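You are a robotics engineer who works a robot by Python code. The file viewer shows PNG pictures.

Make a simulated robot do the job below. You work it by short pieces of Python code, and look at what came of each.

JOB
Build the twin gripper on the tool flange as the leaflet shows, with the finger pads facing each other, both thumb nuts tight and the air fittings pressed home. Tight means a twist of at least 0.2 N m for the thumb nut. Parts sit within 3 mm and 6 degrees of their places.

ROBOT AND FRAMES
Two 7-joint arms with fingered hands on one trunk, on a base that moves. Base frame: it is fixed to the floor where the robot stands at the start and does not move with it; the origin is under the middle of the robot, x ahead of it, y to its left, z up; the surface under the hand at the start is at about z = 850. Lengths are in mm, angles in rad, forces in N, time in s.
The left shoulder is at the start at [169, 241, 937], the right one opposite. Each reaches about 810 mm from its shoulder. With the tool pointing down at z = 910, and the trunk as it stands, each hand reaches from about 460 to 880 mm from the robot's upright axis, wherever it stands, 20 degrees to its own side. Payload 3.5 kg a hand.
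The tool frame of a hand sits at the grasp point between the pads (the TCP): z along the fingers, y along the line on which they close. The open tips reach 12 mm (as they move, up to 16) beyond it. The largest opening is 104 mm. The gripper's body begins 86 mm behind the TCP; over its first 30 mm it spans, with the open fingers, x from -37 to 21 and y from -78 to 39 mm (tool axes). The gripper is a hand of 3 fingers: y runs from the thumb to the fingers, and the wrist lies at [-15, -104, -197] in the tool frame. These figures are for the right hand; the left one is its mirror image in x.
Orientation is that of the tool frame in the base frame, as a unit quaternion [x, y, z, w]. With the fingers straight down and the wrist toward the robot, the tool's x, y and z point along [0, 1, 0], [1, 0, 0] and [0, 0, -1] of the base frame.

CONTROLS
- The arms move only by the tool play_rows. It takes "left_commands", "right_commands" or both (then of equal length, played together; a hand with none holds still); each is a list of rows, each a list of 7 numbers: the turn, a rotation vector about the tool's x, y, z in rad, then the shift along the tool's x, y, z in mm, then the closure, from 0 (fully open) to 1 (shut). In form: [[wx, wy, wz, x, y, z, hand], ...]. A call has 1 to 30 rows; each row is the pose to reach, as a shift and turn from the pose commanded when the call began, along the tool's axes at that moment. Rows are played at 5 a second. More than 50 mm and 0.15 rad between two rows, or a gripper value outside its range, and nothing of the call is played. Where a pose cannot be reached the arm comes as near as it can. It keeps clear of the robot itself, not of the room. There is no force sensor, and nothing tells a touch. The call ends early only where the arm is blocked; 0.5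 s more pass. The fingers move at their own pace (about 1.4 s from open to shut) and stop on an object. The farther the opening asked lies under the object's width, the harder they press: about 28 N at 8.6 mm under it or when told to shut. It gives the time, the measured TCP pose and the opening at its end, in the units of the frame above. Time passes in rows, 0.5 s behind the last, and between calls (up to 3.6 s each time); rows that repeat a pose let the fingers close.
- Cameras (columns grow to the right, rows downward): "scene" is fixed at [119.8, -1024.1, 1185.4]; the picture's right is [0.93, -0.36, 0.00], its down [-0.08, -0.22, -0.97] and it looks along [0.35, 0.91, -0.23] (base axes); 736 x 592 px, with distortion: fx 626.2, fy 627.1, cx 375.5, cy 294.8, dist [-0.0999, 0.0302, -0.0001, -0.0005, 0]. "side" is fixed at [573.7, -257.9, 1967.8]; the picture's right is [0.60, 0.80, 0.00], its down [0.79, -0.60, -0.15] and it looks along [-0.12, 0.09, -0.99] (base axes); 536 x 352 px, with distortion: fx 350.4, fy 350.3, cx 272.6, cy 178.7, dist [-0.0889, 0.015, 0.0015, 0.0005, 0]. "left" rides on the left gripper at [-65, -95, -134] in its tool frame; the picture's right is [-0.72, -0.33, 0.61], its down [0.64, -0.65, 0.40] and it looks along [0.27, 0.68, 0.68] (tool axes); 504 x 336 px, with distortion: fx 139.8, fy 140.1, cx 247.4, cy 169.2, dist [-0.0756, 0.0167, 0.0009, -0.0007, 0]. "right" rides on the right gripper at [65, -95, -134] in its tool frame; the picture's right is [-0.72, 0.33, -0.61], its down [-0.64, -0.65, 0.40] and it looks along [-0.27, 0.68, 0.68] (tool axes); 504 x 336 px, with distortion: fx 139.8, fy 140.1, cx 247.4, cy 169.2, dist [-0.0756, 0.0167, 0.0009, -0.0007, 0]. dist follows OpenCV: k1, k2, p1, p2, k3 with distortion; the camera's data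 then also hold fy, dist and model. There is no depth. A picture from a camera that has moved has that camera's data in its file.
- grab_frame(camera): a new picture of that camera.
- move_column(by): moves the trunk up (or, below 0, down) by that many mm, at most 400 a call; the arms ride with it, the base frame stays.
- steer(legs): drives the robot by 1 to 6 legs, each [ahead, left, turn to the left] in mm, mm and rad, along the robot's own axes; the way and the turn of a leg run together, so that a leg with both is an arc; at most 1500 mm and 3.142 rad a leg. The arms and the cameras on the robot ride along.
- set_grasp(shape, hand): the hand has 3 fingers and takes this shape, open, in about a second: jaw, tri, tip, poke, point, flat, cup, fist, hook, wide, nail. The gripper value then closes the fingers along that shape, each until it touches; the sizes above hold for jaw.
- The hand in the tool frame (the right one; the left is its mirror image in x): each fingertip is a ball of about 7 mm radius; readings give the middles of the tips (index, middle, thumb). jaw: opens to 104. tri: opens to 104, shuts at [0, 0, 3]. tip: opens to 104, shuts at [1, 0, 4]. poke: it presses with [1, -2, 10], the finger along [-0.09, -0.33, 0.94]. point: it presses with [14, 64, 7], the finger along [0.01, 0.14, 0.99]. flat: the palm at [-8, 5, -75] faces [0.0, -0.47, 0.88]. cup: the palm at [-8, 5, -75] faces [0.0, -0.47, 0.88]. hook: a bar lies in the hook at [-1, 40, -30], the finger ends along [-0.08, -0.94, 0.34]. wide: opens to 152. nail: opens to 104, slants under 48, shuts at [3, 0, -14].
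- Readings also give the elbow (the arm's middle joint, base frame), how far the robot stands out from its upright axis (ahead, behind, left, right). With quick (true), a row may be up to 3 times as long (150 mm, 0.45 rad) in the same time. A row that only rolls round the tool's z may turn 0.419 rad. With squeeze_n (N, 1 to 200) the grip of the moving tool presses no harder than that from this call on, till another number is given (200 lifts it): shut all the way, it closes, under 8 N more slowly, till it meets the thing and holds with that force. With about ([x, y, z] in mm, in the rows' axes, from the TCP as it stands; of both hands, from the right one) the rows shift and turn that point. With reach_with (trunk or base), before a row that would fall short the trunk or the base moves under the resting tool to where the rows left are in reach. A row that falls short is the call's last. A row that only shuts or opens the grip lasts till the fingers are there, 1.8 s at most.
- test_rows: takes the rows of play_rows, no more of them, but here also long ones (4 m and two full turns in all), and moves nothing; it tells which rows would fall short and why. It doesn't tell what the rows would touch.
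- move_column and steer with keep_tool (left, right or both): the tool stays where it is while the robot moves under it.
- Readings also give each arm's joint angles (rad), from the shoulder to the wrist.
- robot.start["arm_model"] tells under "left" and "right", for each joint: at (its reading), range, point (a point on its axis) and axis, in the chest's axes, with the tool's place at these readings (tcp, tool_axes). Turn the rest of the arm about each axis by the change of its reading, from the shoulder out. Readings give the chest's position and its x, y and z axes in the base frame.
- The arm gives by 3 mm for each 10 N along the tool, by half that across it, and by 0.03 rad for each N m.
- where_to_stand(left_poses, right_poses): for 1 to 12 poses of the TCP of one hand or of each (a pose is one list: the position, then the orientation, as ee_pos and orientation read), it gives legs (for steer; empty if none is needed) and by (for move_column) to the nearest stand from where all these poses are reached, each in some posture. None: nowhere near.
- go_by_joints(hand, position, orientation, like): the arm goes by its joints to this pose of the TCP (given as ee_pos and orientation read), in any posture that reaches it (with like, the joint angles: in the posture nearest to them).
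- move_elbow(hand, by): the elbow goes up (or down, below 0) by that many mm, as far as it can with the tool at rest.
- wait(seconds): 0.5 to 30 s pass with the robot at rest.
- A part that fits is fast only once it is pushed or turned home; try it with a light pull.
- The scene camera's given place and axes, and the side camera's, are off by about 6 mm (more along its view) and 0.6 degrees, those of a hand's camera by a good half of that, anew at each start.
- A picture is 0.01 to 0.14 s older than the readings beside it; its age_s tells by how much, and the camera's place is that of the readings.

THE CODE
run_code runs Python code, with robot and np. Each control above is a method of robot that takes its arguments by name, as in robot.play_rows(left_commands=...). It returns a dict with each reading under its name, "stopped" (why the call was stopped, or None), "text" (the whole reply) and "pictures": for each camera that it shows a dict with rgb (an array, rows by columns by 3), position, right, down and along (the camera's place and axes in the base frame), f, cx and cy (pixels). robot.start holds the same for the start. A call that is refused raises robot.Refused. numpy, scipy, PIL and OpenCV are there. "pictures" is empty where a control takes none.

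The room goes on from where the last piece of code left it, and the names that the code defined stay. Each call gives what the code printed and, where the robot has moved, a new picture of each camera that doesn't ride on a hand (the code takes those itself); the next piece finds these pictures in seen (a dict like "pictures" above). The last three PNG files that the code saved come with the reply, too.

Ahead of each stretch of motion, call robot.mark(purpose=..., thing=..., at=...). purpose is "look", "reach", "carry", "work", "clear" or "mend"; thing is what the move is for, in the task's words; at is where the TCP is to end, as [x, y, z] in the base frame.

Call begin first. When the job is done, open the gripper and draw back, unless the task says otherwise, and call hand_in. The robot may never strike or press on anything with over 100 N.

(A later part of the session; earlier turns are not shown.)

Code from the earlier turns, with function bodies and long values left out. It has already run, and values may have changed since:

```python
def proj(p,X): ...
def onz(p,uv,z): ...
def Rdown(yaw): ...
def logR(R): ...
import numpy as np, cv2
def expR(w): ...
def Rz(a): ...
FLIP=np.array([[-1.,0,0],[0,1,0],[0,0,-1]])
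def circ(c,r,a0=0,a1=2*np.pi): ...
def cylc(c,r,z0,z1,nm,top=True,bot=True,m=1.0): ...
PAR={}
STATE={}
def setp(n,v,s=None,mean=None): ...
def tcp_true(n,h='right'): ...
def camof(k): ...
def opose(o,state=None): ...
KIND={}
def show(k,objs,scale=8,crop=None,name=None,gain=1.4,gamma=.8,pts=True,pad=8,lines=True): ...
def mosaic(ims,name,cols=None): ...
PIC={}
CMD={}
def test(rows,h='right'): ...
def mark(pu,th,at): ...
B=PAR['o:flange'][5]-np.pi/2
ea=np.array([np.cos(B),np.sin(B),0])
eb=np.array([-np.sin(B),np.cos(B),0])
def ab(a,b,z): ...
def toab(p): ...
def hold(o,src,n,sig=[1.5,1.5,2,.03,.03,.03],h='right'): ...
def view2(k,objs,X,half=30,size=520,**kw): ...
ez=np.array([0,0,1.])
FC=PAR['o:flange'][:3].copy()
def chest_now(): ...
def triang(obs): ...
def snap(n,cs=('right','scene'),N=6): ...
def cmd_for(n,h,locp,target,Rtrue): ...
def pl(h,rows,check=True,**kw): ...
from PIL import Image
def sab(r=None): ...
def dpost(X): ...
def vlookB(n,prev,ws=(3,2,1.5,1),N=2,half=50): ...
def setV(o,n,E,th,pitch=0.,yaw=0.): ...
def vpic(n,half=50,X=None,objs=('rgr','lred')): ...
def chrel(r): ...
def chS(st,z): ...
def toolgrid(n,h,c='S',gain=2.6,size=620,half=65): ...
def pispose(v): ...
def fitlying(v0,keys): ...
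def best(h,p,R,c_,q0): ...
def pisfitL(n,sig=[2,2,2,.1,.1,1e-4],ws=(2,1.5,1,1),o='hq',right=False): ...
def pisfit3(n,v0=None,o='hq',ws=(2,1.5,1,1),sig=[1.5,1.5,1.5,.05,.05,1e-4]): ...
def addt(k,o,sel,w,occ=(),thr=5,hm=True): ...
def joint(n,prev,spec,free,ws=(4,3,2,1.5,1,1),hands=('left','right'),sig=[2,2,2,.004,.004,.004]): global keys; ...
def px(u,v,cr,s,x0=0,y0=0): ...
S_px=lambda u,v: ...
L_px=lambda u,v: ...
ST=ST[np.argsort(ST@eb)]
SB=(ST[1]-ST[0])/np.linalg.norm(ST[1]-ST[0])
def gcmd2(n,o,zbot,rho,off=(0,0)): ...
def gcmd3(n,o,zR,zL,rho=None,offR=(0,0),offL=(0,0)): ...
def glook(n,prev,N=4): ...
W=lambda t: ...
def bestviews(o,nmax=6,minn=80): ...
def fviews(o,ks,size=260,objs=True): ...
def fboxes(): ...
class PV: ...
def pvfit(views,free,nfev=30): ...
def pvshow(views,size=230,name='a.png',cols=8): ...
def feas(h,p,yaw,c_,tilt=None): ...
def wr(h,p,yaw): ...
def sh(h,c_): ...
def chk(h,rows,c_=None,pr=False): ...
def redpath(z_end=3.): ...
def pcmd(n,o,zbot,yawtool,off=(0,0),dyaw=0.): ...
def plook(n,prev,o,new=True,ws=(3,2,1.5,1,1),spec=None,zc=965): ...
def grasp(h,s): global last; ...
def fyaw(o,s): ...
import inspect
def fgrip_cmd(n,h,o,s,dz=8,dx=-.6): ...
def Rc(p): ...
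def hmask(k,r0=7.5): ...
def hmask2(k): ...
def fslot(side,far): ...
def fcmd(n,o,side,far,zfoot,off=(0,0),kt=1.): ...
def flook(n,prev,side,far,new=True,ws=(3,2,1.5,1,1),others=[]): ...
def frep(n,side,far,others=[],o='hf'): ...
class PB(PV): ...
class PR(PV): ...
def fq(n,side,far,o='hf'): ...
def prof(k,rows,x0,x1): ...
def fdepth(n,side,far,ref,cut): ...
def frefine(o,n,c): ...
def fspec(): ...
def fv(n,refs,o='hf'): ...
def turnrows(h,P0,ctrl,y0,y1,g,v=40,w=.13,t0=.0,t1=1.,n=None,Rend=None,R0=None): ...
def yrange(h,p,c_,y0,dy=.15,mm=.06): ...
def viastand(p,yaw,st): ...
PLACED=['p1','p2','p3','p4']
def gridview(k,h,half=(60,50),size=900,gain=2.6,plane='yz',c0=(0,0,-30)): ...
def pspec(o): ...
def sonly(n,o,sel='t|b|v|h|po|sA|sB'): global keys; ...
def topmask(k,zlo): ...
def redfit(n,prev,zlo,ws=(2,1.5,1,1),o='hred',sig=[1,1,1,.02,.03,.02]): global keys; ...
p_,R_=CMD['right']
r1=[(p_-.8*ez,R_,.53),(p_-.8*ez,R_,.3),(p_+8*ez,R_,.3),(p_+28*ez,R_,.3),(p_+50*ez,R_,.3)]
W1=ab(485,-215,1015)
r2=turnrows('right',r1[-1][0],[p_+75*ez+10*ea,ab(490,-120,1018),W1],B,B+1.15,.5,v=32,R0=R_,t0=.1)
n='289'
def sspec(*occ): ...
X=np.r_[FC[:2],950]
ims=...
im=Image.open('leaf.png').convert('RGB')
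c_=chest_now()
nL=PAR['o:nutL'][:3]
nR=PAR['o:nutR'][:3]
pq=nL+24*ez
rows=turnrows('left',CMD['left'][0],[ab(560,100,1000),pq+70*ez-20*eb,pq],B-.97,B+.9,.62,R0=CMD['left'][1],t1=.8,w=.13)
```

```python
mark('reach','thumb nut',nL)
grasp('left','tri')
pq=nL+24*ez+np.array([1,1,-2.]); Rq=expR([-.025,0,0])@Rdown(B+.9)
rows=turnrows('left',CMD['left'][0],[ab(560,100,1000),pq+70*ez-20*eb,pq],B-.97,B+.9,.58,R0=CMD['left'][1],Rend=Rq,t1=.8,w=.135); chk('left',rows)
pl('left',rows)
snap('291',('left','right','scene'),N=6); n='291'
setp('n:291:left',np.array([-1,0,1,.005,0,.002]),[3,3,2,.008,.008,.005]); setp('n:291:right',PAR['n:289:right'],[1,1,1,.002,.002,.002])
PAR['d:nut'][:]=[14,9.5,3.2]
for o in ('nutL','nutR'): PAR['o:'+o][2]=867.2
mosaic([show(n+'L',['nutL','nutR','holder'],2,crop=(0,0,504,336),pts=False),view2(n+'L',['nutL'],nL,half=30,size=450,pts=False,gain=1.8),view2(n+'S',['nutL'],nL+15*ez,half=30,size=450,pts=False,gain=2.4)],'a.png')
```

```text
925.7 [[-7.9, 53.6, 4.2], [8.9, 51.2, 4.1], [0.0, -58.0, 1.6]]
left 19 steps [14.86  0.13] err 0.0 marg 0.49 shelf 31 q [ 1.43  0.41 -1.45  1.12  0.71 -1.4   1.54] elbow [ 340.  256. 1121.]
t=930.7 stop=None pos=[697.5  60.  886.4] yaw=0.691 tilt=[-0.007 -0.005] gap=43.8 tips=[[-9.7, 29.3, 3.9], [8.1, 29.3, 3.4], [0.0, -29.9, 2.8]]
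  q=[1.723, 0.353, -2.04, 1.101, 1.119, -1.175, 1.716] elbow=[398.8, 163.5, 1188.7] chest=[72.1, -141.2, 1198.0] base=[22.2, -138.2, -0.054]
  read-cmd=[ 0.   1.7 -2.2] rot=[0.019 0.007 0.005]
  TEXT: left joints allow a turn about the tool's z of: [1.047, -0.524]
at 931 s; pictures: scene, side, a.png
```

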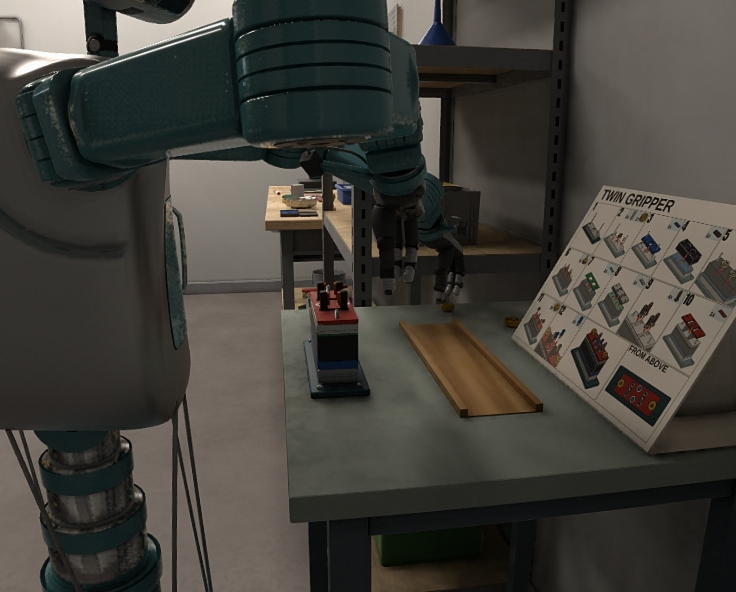

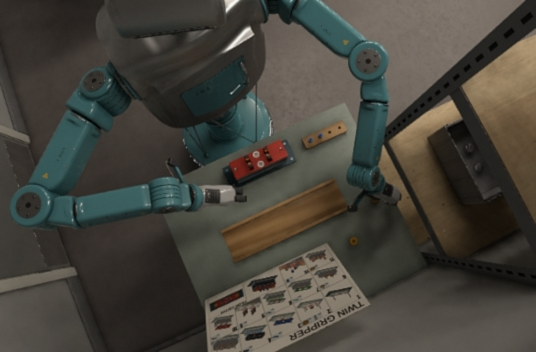

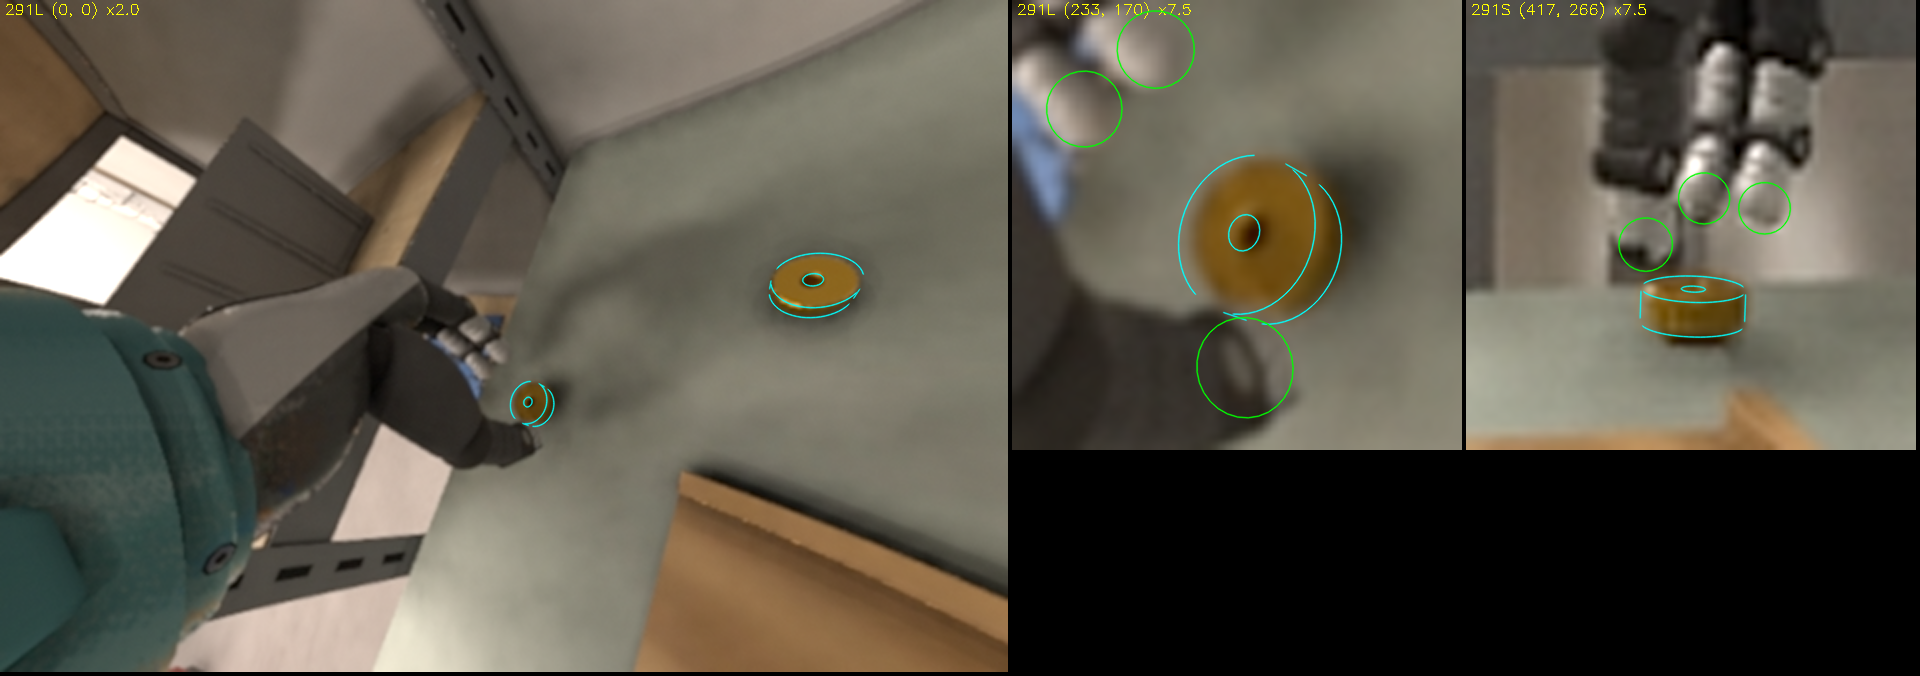

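```python
setp('n:291:left',np.array([-1,0,1,.005,0,.002]),[3,3,.8,.005,.005,.005])
joint(n,None,[('L','nutL','ot|in|ob|os'),('L','nutR','ot|in|ob|os')],[],hands=('left',),ws=(3,2,1.5,1))
nL=PAR['o:nutL'][:3].copy()
pq,Rq=cmd_for(n,'left',[-.5,-1,3.5],nL-4.0*ez,Rdown(B+.9)); p_=CMD['left'][0]; print(pq-p_,logR(Rq@CMD['left'][1].T))
pl('left',[(np.r_[pq[:2],p_[2]-4],Rq,.58),(pq+7*ez,Rq,.58),(pq+1.5*ez,Rq,.58),(pq,Rq,.58),(pq,Rq,.58),(pq,Rq,.9)],squeeze_n=12)
snap('292',('left','scene'),N=6); n='292'
setp('o:nutL',PAR['o:nutL'],[2,2,.3,.02,.02,1e-4])
joint(n,'291',[('L','nutL','ot|in|ob|os'),('L','nutR','ot|in|ob|os')],['nutL'],hands=('left',),ws=(2,1.5,1),sig=[.7,.7,.7,.002,.002,.002])
hold('hn','nutL',n,h='left')
mosaic([view2(n+'L',['nutL'],nL,half=30,size=600,pts=True,gain=1.8),view2(n+'S',['nutL'],nL+5*ez,half=24,size=600,pts=False,gain=2.4)],'a.png')
```

```text
left n [-2.041  0.561  3.776 -0.001 -0.004 -0.003] true-cmd [-2.2  2.4  2.2]
[  1.681  -2.342 -24.08 ] [ 0.006 -0.004 -0.003]
t=933.0 stop=None pos=[699.   56.1 864.6] yaw=0.691 tilt=[0.003 0.001] gap=19.9 tips=[[-9.0, 15.4, 4.2], [8.6, 15.0, 4.4], [-0.2, -18.8, 2.7]]
  q=[1.67, 0.328, -2.046, 1.058, 1.079, -1.143, 1.744] elbow=[401.0, 154.6, 1173.3] chest=[71.9, -141.2, 1198.0] base=[22.2, -138.2, -0.054]
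  read-cmd=[-0.2  0.2  0.1] rot=[0.02  0.001 0.009]
  TEXT: left joints allow a turn about the tool's z of: [0.873, -0.524]
left n [-2.676  1.554  3.662 -0.001 -0.005 -0.003] true-cmd [-3.2  2.7  3.4]
hn [ 0.924  0.727 -0.629 -0.008  0.01   0.882]
at 933 s; pictures: scene, side, a.png
```

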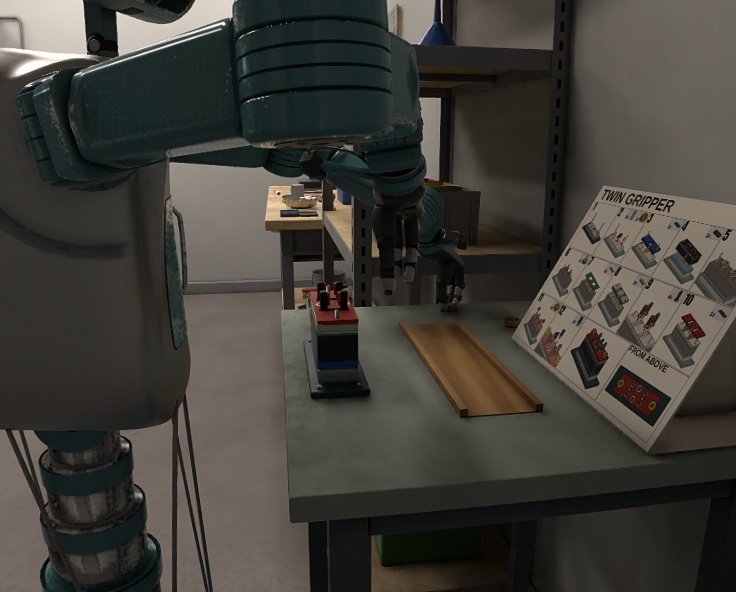

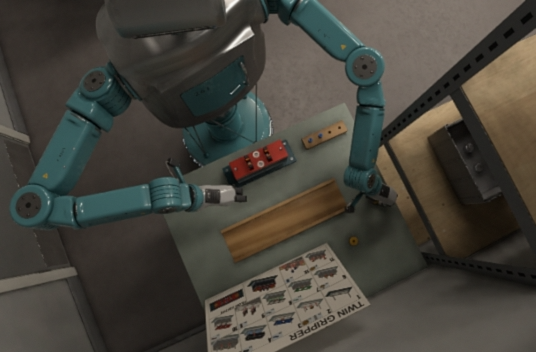

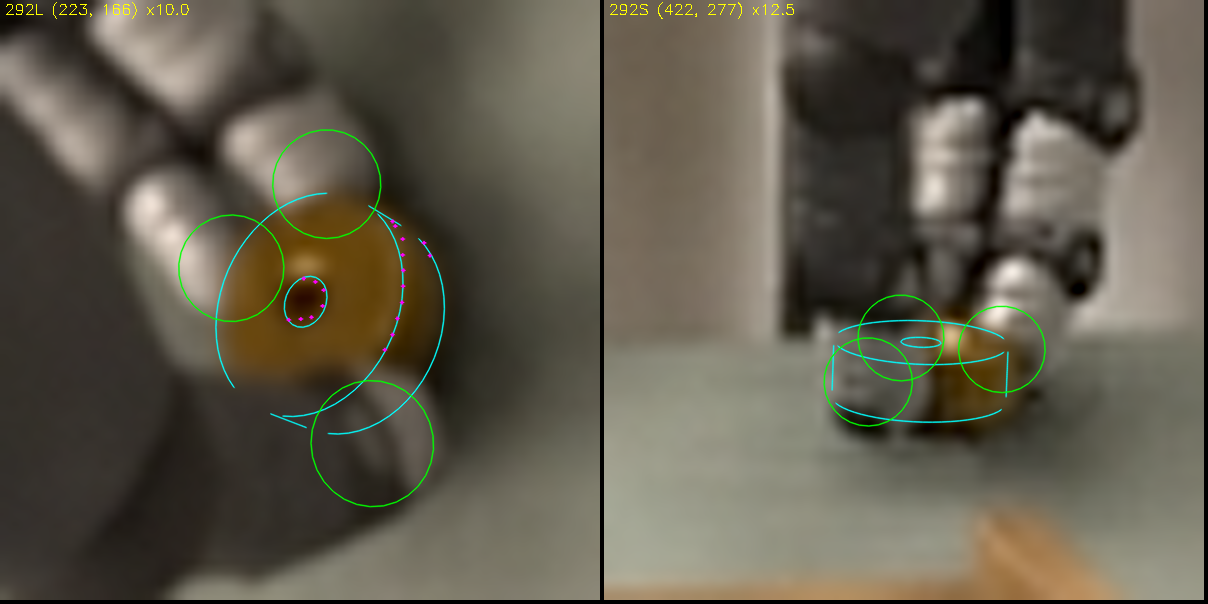

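```python
PAR['o:hn'][:5]=[.8,-.3,.5,0,0]
S1=np.r_[ST[1][:2],964.]; S0=np.r_[ST[0][:2],964.]; print(toab(S1),toab(S0))
p_,R_=CMD['left']; pq=S1+(12+13.7)*ez+np.array([-1,3,-1.]); Rq=expR([-.03,0,0])@Rdown(B+.65)
r1=[(p_+4*ez,R_,.9)]
r2=turnrows('left',r1[-1][0],[p_+90*ez-15*eb,ab(560,80,1020),pq+25*ez+15*eb,pq],B+.9,B+.65,.9,v=30,R0=R_,Rend=Rq,t0=.4)
rows=r1+r2; chk('left',rows)
mark('carry','thumb nut onto the stud',pq)
pl('left',rows)
snap('293',('left','right','scene'),N=6); n='293'
setp('n:293:left',np.array([0,-1,2,.008,0,.002]),[3,3,2,.008,.008,.005]); setp('n:293:right',PAR['n:289:right'],[1,1,1,.002,.002,.002])
def nspec(o='hn'):
    oc=[o]+PLACED
    return [('R','red','t|po',*oc),('R','flange','Bt|Bb','grey','black','red',*oc),('R','holder','t',o),('L','red','t|po',*oc),('L','flange','Bt|Bb','grey','black','red',*oc),('L','holder','t'),('L','nutR','ot|in|ob|os')]
joint(n,None,nspec(),[],ws=(4,3,2,1.5,1))
print(toab(opose('hn',n)[0])-toab(S1))
mosaic([show(n+'L',['hn','red','flange','holder'],2,crop=(120,60,504,336),pts=False),view2(n+'R',['hn','flange'],S1+15*ez,half=20,size=550,pts=False,gain=1.8),view2(n+'S',['hn','flange'],S1+15*ez,half=24,size=550,pts=False,gain=2.4)],'a.png')
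```

```text
[412.3 -12.  964. ] [ 412.4 -157.8  964. ]
left 16 steps [28.12  0.03] err 0.0 marg 0.22 shelf 30 q [ 2.09  0.21 -1.91  2.29  1.31 -1.65  2.56] elbow [ 354.  199. 1299.]
t=936.7 stop=None pos=[400.1 -97.8 988.4] yaw=0.442 tilt=[-0.002 -0.011] gap=18.6 tips=[[-9.0, 15.4, 4.2], [9.1, 14.2, 3.6], [-0.2, -18.8, 2.7]]
  q=[2.025, 0.209, -1.868, 2.271, 1.292, -1.719, 2.536] elbow=[394.4, 117.1, 1283.3] chest=[72.0, -141.1, 1198.1] base=[22.2, -138.2, -0.054]
  read-cmd=[ 0.8 -1.3 -0.3] rot=[0.019 0.002 0.006]
  TEXT: left joints allow a turn about the tool's z of: [1.571, -0.698]
left n [-0.411 -0.894  2.124  0.009  0.001  0.003] true-cmd [ 0.1 -2.6  1.5]
right n [-1.594 -2.991  1.257 -0.001 -0.002 -0.004] true-cmd [-2.4 -1.  -0.5]
[-0.7 -0.6 26.7]
at 937 s; pictures: scene, side, a.png
```

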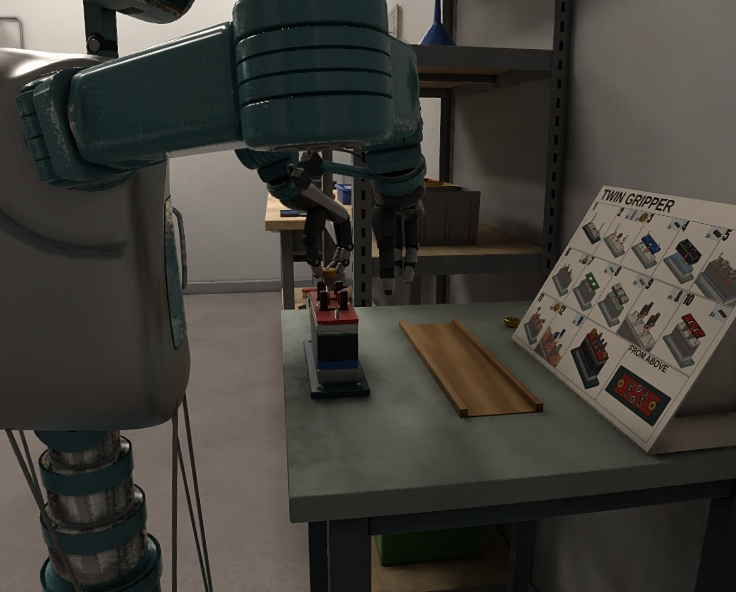

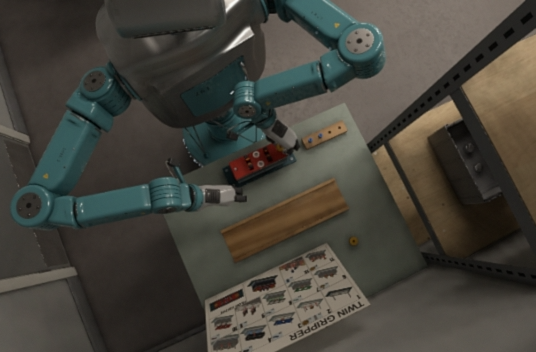

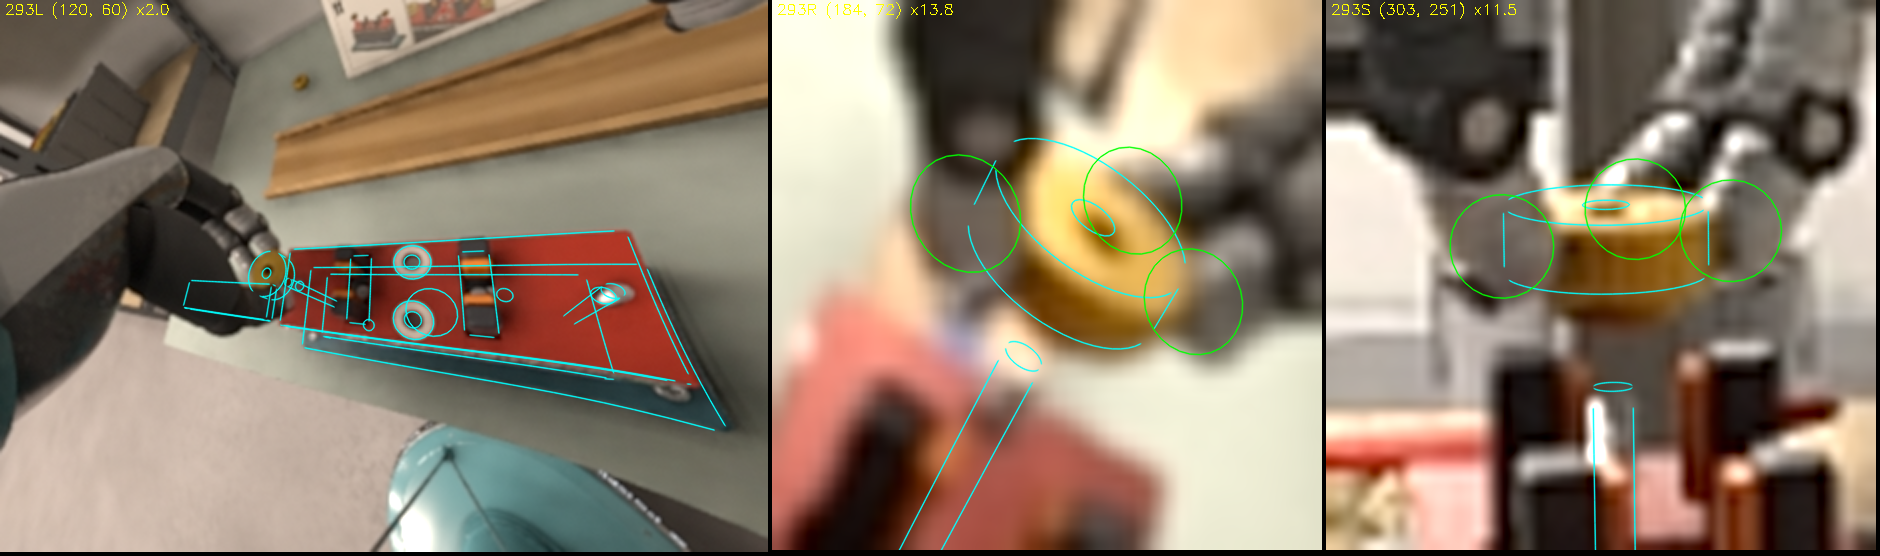

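```python
print(KIND['nut'],KIND['fit'])
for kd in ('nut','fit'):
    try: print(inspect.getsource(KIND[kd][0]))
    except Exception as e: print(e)
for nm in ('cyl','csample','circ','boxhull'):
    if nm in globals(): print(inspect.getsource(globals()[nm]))
mosaic([view2('293L',[],S1+20*ez,half=24,size=640,lines=False,gain=2.2),view2('293R',[],S1+15*ez,half=16,size=640,lines=False,gain=1.2),view2('293S',[],S1+15*ez,half=18,size=640,lines=False,gain=1.9)],'a.png')
```

```text
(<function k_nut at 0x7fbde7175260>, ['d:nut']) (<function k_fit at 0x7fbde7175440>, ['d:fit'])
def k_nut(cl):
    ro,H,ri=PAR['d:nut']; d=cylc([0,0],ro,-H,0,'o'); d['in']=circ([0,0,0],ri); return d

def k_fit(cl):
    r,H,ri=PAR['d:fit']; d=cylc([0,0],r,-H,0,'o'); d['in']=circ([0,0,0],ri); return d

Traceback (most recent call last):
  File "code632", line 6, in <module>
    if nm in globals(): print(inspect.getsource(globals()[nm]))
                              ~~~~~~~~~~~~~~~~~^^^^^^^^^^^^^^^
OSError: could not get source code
at 937 s; pictures: none, as the robot has not moved
```

```python
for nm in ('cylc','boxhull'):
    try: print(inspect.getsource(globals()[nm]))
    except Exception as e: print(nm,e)
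mosaic([view2('293L',[],S1+20*ez,half=24,size=640,lines=False,gain=2.2),view2('293R',[],S1+15*ez,half=16,size=640,lines=False,gain=1.2),view2('293S',[],S1+15*ez,half=18,size=640,lines=False,gain=1.9)],'a.png')
```

```text
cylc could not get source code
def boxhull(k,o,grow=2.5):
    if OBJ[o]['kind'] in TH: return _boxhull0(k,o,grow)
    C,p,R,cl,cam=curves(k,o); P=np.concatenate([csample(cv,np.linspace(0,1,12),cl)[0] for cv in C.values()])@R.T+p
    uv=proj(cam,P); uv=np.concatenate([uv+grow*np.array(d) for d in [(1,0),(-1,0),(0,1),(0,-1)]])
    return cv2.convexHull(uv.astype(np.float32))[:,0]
at 937 s; pictures: a.png
```

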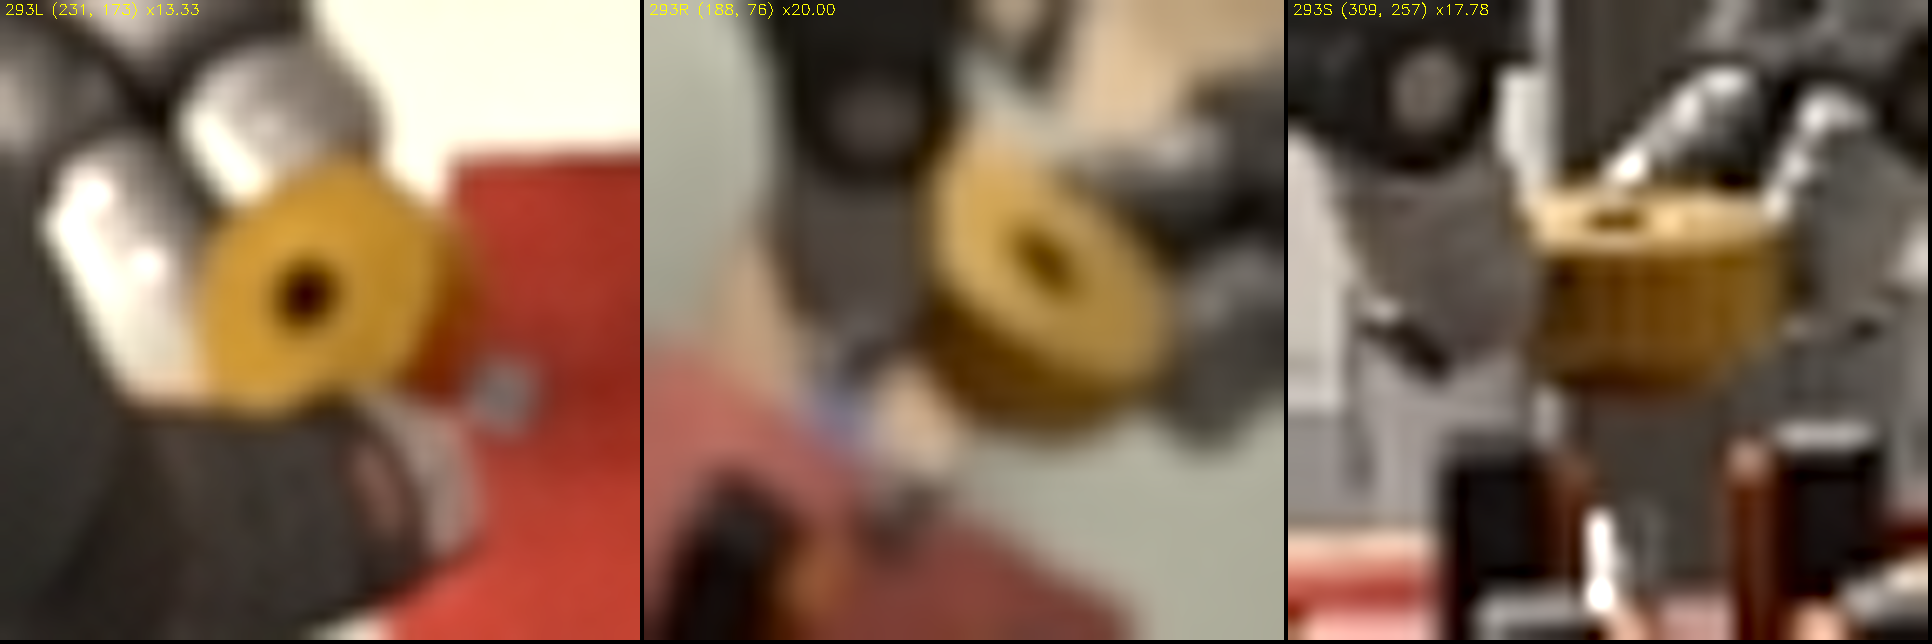

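```python
cL,cR_,cS=(231,173),(188,76),(309,257)
ob=[('293L',px(307,293,cL,13.333)),('293R',px(400,262,cR_,20)),('293S',px(338,220,cS,17.78))]
os_=[('293L',px(505,397,cL,13.333)),('293S',px(334,512,cS,17.78))]
for s in ([0,1,2],[0,2],[0,1]): print('bore',s,toab(triang([ob[i] for i in s])).round(2))
X=triang(os_); print('stud',toab(X).round(2),[ (proj(camof(k),X)[0]-u).round(2) for k,u in os_], (proj(camof('293R'),X)[0]-cR_+.5)*20)
print('stud on z965',toab(onz(camof('293L'),np.array([os_[0][1]]),965)[0]))
def k_nut2(cl):
    ro,H,ri,rc,Ht=PAR['d:nut2']; d=cylc([0,0],ro,-H,0,'o'); d['in']=circ([0,0,0],ri); d.update({k:v for k,v in cylc([0,0],rc,-Ht,-H-1.5,'c').items() if k in('cbn',)}); return d
def _mk():
    def k(cl):
        return k_nut2(cl)
    return k
print(type(cylc))
```

```text
bore [0, 1, 2] [413.3 -13.2 989.8]
bore [0, 2] [413.1 -13.1 990. ]
bore [0, 1] [413.9 -12.1 988.9]
stud [410.9 -19.8 965. ] [array([ 0.02, -0.34]), array([-0.27,  0.06])] [259.24  474.856]
stud on z965 [410.4 -19.8 965. ]
<class 'function'>
at 937 s; pictures: none, as the robot has not moved
```

```python
tp,tR=tcp_true('293','left'); Xb=ab(413.2,-13.0,989.9); PAR['o:hn'][:3]=(tR@FLIP).T@(Xb-tp); print(PAR['o:hn'],tR[:,2])
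p_,R_=CMD['left']; Rq=expR(np.cross(tR[:,2],-ez))@R_; pq=p_-1.1*ea+1.0*eb-8.7*ez
pl('left',[(pq+5*ez,Rq,.9),(pq+1.5*ez,Rq,.9),(pq,Rq,.9)])
def blob(k,X,r=2.6):
    """dark-spot centre near the projection of X"""
    u=proj(camof(k),X)[0]; im=PIC[k]['f32'][...,:2].mean(2)
    for it in range(6):
        x0,y0=int(u[0])-5,int(u[1])-5; a=im[y0:y0+12,x0:x0+12]; vv,uu=np.mgrid[y0:y0+12,x0:x0+12]; d=np.hypot(uu-u[0],(vv-u[1])*(2.2 if k[-1]=='S' else 1))
        bg=np.median(a[(d>r)&(d<r+1.6)]); w=np.clip(bg-a,0,None)*np.clip(r+.5-d,0,1); u=np.array([(w*uu).sum(),(w*vv).sum()])/w.sum()
    return u
def nlook(n,prev,S,new=True,o='hn'):
    if new: snap(n,('left','right','scene'),N=8)
    joint(n,prev,nspec(o),[],ws=(2,1.5,1),sig=[1.5,1.5,1.5,.003,.003,.003])
    X=opose(o,n)[0]; print('model',(toab(X)-toab(S)).round(2))
    try:
        ob=[(n+c,blob(n+c,X,r)) for c,r in (('L',2.8),('R',2.),('S',2.8))]
        for s in ([0,1,2],[0,2],[0,1]): print('  bore',s,(toab(triang([ob[i] for i in s]))-toab(S)).round(2))
    except Exception as e: print(e)
    mosaic([view2(n+c,[o],X-6*ez,half=hh,size=420,pts=False,gain=g) for c,hh,g in (('L',24,2.2),('R',16,1.2),('S',20,1.9))]+[view2(n+c,[],X-6*ez,half=hh,size=620,lines=False,gain=g) for c,hh,g in (('L',24,2.2),('R',16,1.2),('S',20,1.9))],'a.png',3)
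S1=ab(412.1,-12,965); S0=ab(412.3,-157.8,965)
nlook('294','293',S1)
```

```text
[ 2.081  0.729 -0.25   0.     0.     0.882] [-0.003  0.    -1.   ]
t=937.7 stop=None pos=[399.8 -97.2 977.1] yaw=0.442 tilt=[-0.003 -0.012] gap=18.6 tips=[[-9.0, 15.4, 4.2], [9.1, 14.2, 3.6], [-0.2, -18.8, 2.7]]
  q=[2.005, 0.206, -1.887, 2.274, 1.267, -1.714, 2.55] elbow=[397.3, 117.2, 1277.4] chest=[71.8, -141.2, 1198.1] base=[22.2, -138.2, -0.054]
  read-cmd=[ 1.4 -1.9 -2.9] rot=[0.018 0.006 0.006]
  TEXT: left joints allow a turn about the tool's z of: [1.745, -0.524]
left n [-0.469 -0.53   2.764  0.017  0.003  0.007] true-cmd [ 0.  -2.2  0.1]
right n [-2.286 -3.426  2.402 -0.004 -0.002 -0.007] true-cmd [-3.2 -1.5  0.7]
model [-0.2  0.4 14.8]
  bore [0, 1, 2] [-0.5 -1.2 16.6]
  bore [0, 2] [-1.1 -1.2 16.9]
  bore [0, 1] [ 0.7  0.7 14.9]
at 938 s; pictures: scene, side, a.png
```

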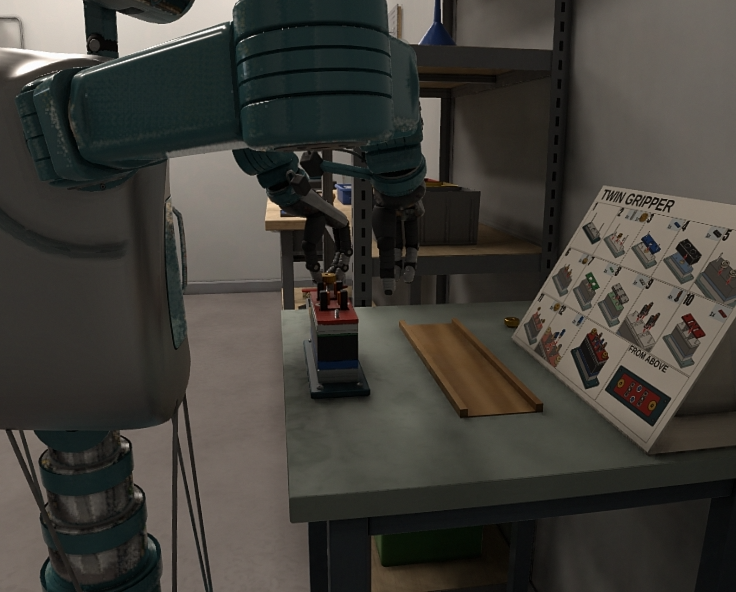

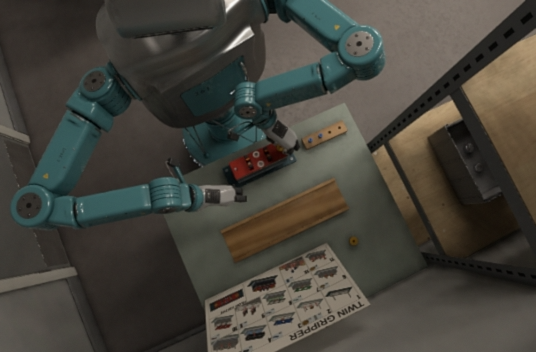

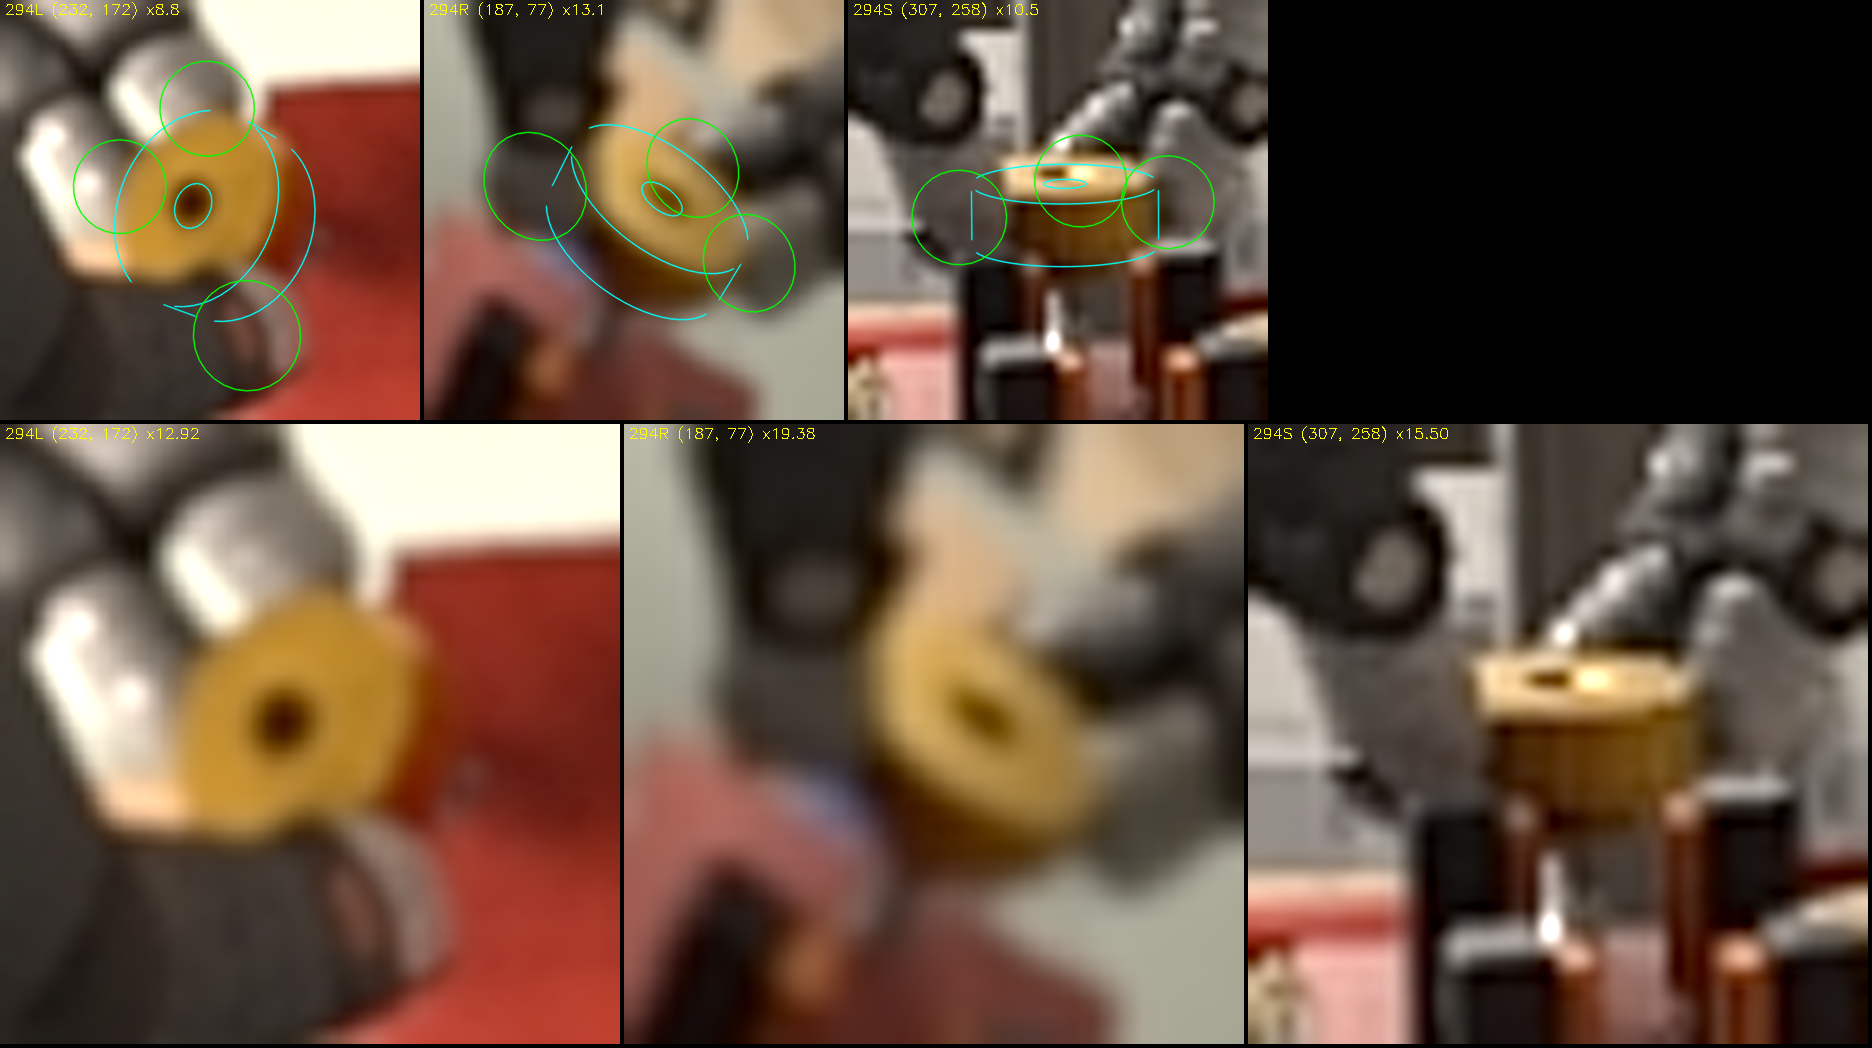

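```python
def cprior(n,prev,h,sig=[.7,.7,.9,.002,.002,.002]):
    tp,tR=tcp_true(prev,h); cp0,cR0=STATE[prev]['cmds'][h]; cp,cR=STATE[n]['cmds'][h]; rp,rR=STATE[n][h]
    setp('n:%s:%s'%(n,h),np.r_[cp+(tp-cp0)-rp,logR((tR@cR0.T)@cR@rR.T)],sig)
def nlook(n,prev,S,new=True,o='hn',cams='LRS'):
    if new: snap(n,('left','right','scene'),N=8)
    for h in ('left','right'): cprior(n,prev,h)
    joint(n,None,nspec(o),[],ws=(2,1.5,1))
    X=opose(o,n)[0]; print('model',(toab(X)-toab(S)).round(2))
    try:
        ob=[(n+c,blob(n+c,X+(1.5*ez if c=='S' else 0),r)) for c,r in (('L',2.8),('R',2.),('S',2.8))]
        for s in ([0,1,2],[0,2],[0,1]): print('  bore',s,(toab(triang([ob[i] for i in s]))-toab(S)).round(2))
    except Exception as e: print(e)
    mosaic([view2(n+c,[o],X-6*ez,half=hh,size=420,pts=False,gain=g) for c,hh,g in (('L',24,2.2),('R',16,1.2),('S',20,1.9))]+[view2(n+c,[],X-6*ez,half=hh,size=620,lines=False,gain=g) for c,hh,g in (('L',24,2.2),('R',16,1.2),('S',20,1.9))],'a.png',3)
nlook('294','293',S1,new=False)
mosaic([show('294L',['red','flange','holder'],4,crop=(200,130,504,300),pts=True),show('294R',['red','flange','holder'],5.5,crop=(130,70,250,200),pts=True)],'a.png')
```

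```text
left n [-0.607 -0.488  2.854  0.015  0.003  0.007] true-cmd [-0.1 -2.1  0.2]
right n [-1.985 -3.287  1.86  -0.001 -0.002 -0.006] true-cmd [-2.9 -1.4  0.1]
model [-0.3  0.4 14.9]
  bore [0, 1, 2] [-0.5 -1.  16.6]
  bore [0, 2] [-1.2 -1.1 16.9]
  bore [0, 1] [ 0.6  0.9 14.8]
at 938 s; pictures: a.png
```

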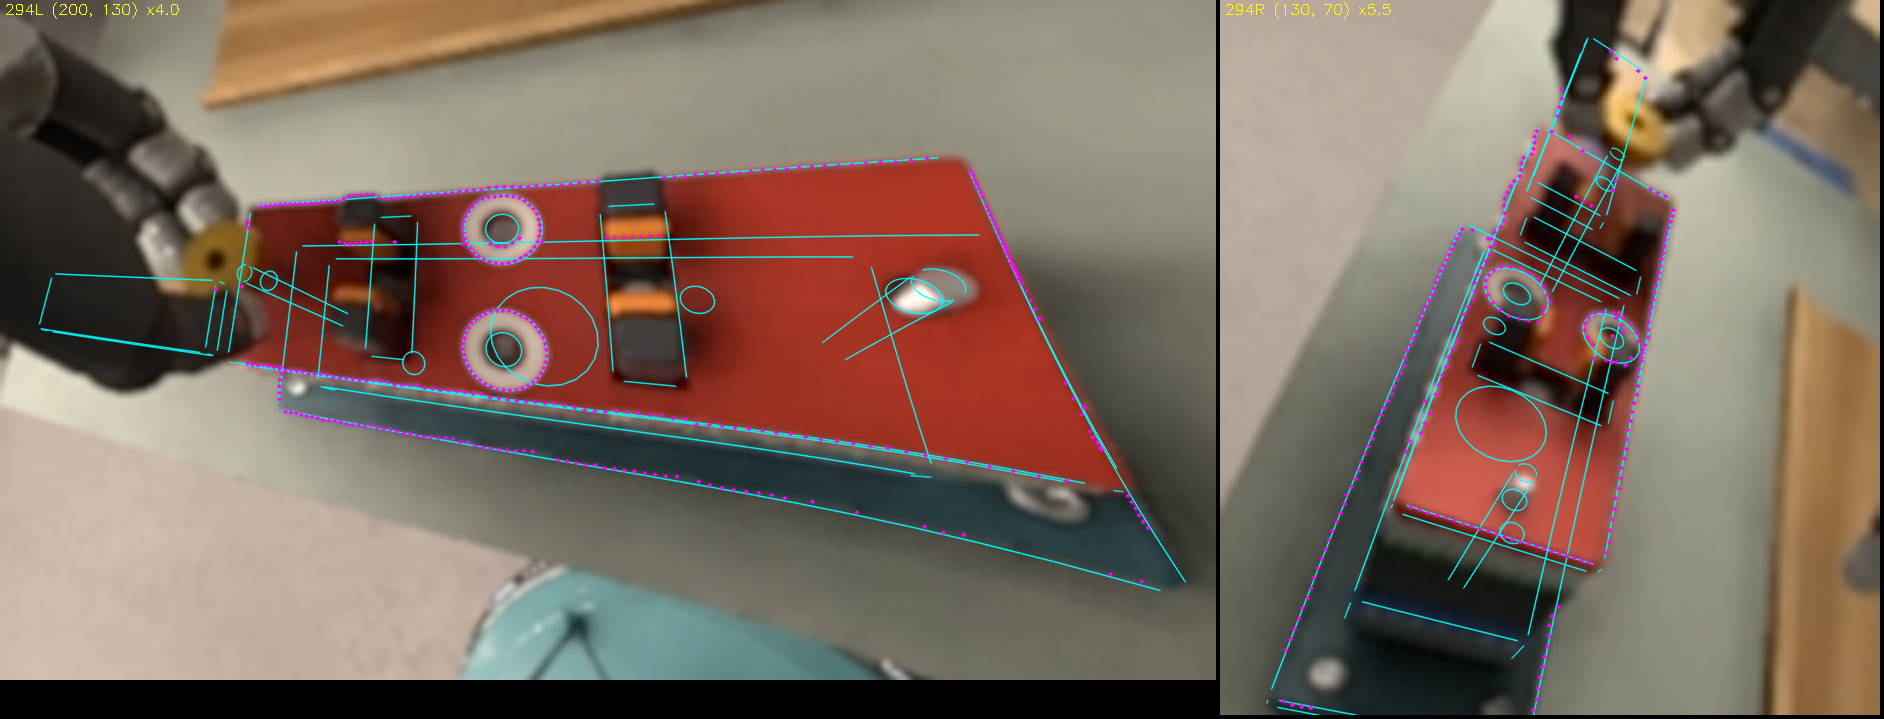

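```python
p_,R_=CMD['left']; pq=p_+.2*ea+.8*eb
mark('work','thumb nut onto the stud',pq-6*ez)
pl('left',[(pq-z*ez,R_,.9) for z in (.5,2,3.5,5,6)])
nlook('295','294',S1)
```

```text
t=939.0 stop=None pos=[399.6 -96.7 973. ] yaw=0.442 tilt=[-0.003 -0.012] gap=18.6 tips=[[-9.0, 15.4, 4.2], [9.1, 14.2, 3.6], [-0.2, -18.8, 2.7]]
  q=[1.995, 0.204, -1.899, 2.274, 1.251, -1.71, 2.555] elbow=[398.4, 116.6, 1274.4] chest=[71.9, -141.4, 1198.1] base=[22.2, -138.2, -0.054]
  read-cmd=[ 0.8 -2.2 -1. ] rot=[0.018 0.006 0.006]
  TEXT: left joints allow a turn about the tool's z of: [1.745, -0.524]
left n [-0.752 -0.93   2.441  0.021  0.003  0.007] true-cmd [ 0.1 -2.8  1.7]
right n [-2.204 -3.34   2.069 -0.002 -0.002 -0.006] true-cmd [-3.1 -1.6  0.3]
model [ 0.2  0.6 10.5]
  bore [0, 1, 2] [ 0.7 -0.4 12.1]
  bore [0, 2] [ 0.4 -0.5 12.2]
  bore [0, 1] [ 1.   0.5 11.3]
at 939 s; pictures: scene, side, a.png
```

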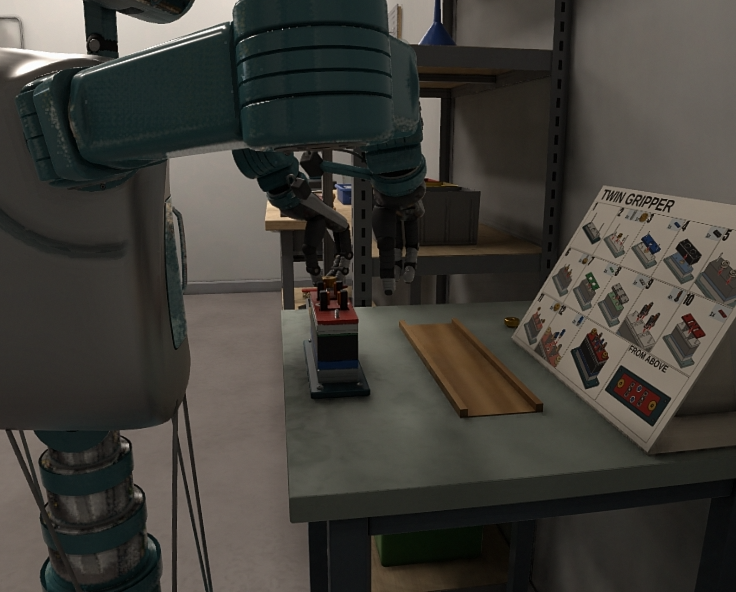

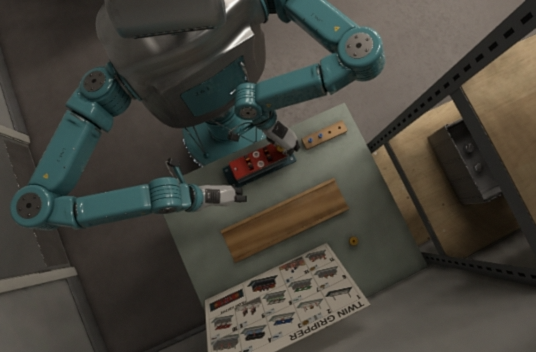

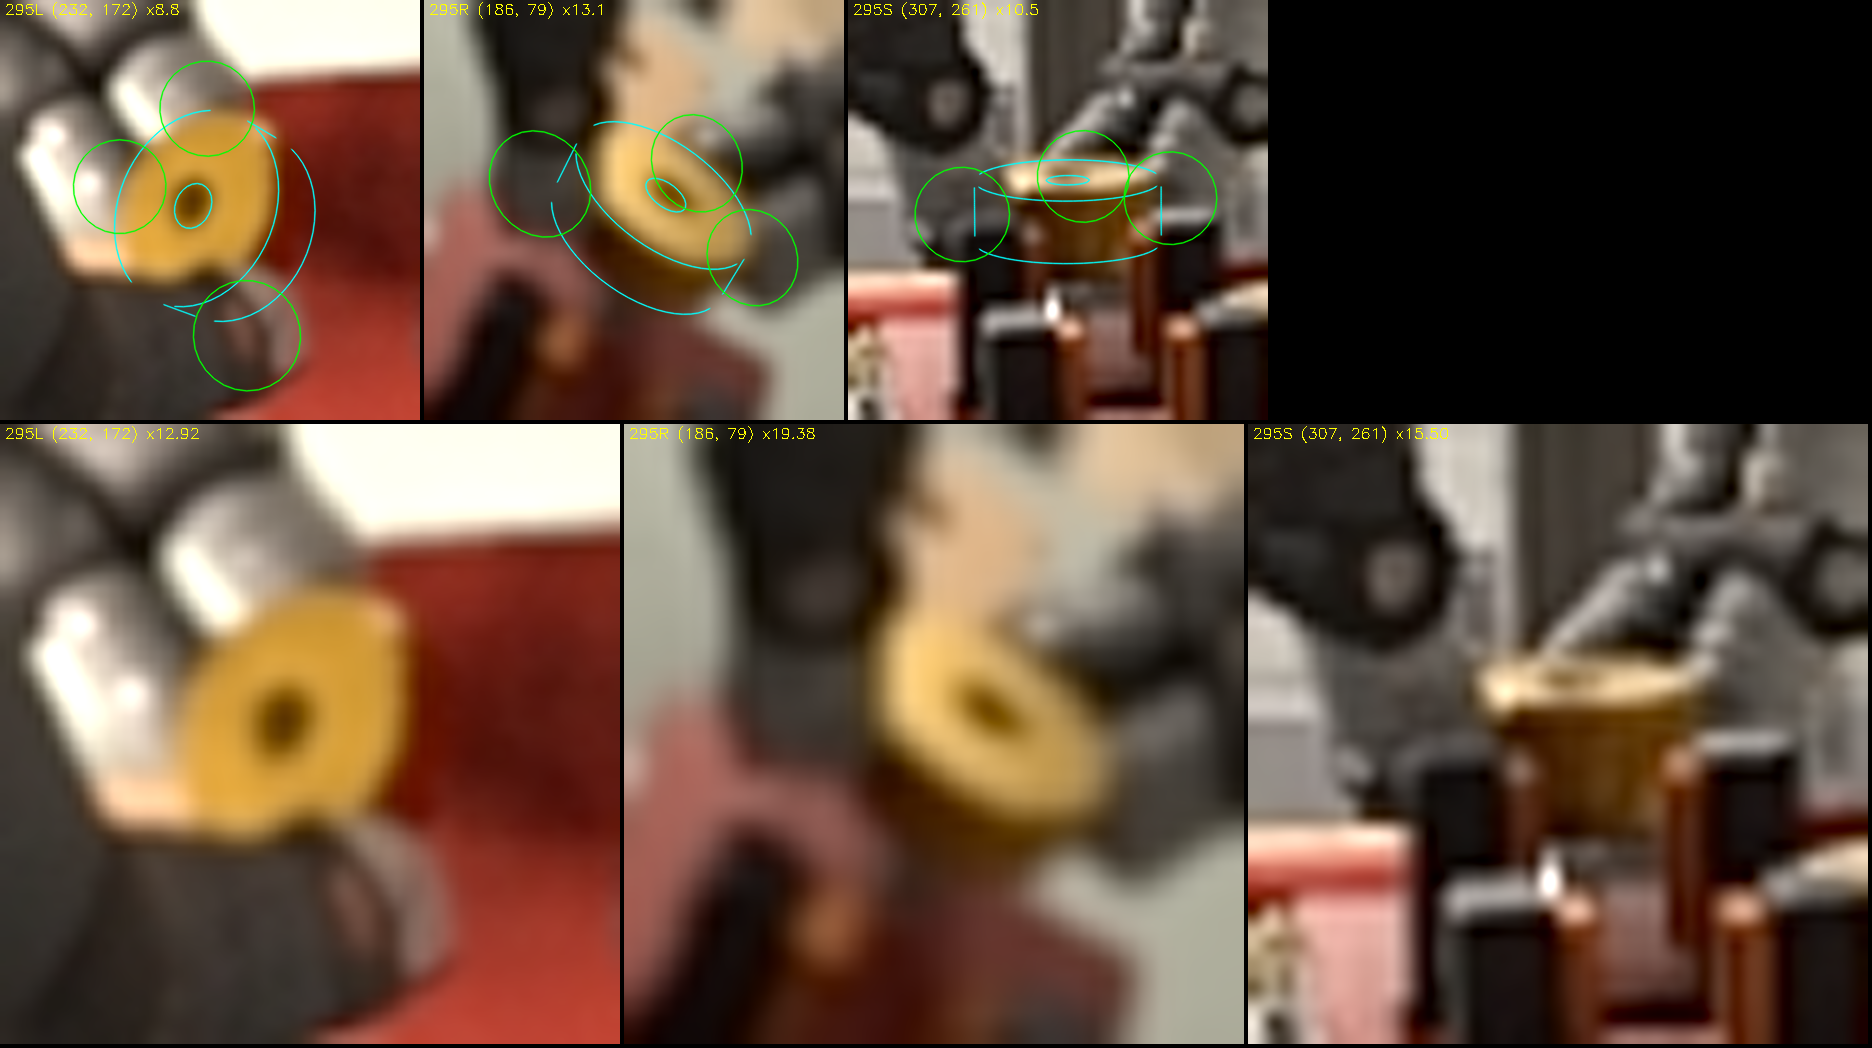

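```python
p_,R_=CMD['left']; pq=p_-1.1*eb-.3*ea
pl('left',[(pq,R_,.9),(pq,R_,.9)])
nlook('296','295',S1)
```

```text
t=939.6 stop=None pos=[400.9 -97.6 973.3] yaw=0.442 tilt=[-0.003 -0.012] gap=18.6 tips=[[-9.0, 15.4, 4.2], [9.1, 14.2, 3.6], [-0.2, -18.8, 2.7]]
  q=[1.993, 0.201, -1.897, 2.271, 1.253, -1.712, 2.557] elbow=[395.3, 118.3, 1272.0] chest=[71.9, -141.2, 1198.1] base=[22.2, -138.2, -0.054]
  read-cmd=[ 2.7 -2.1 -0.7] rot=[0.018 0.006 0.006]
  TEXT: left joints allow a turn about the tool's z of: [1.745, -0.524]
left n [-0.937 -0.787  3.027  0.024  0.001  0.008] true-cmd [ 0.2 -2.6  1.7]
right n [-2.339 -3.509  2.429 -0.002 -0.003 -0.007] true-cmd [-3.2 -1.6  0.7]
model [ 0.  -0.3 10.4]
  bore [0, 1, 2] [-0.1 -1.7 12. ]
  bore [0, 2] [-0.6 -1.7 12.3]
  bore [0, 1] [ 0.7  0.2 10.3]
at 940 s; pictures: scene, side, a.png
```

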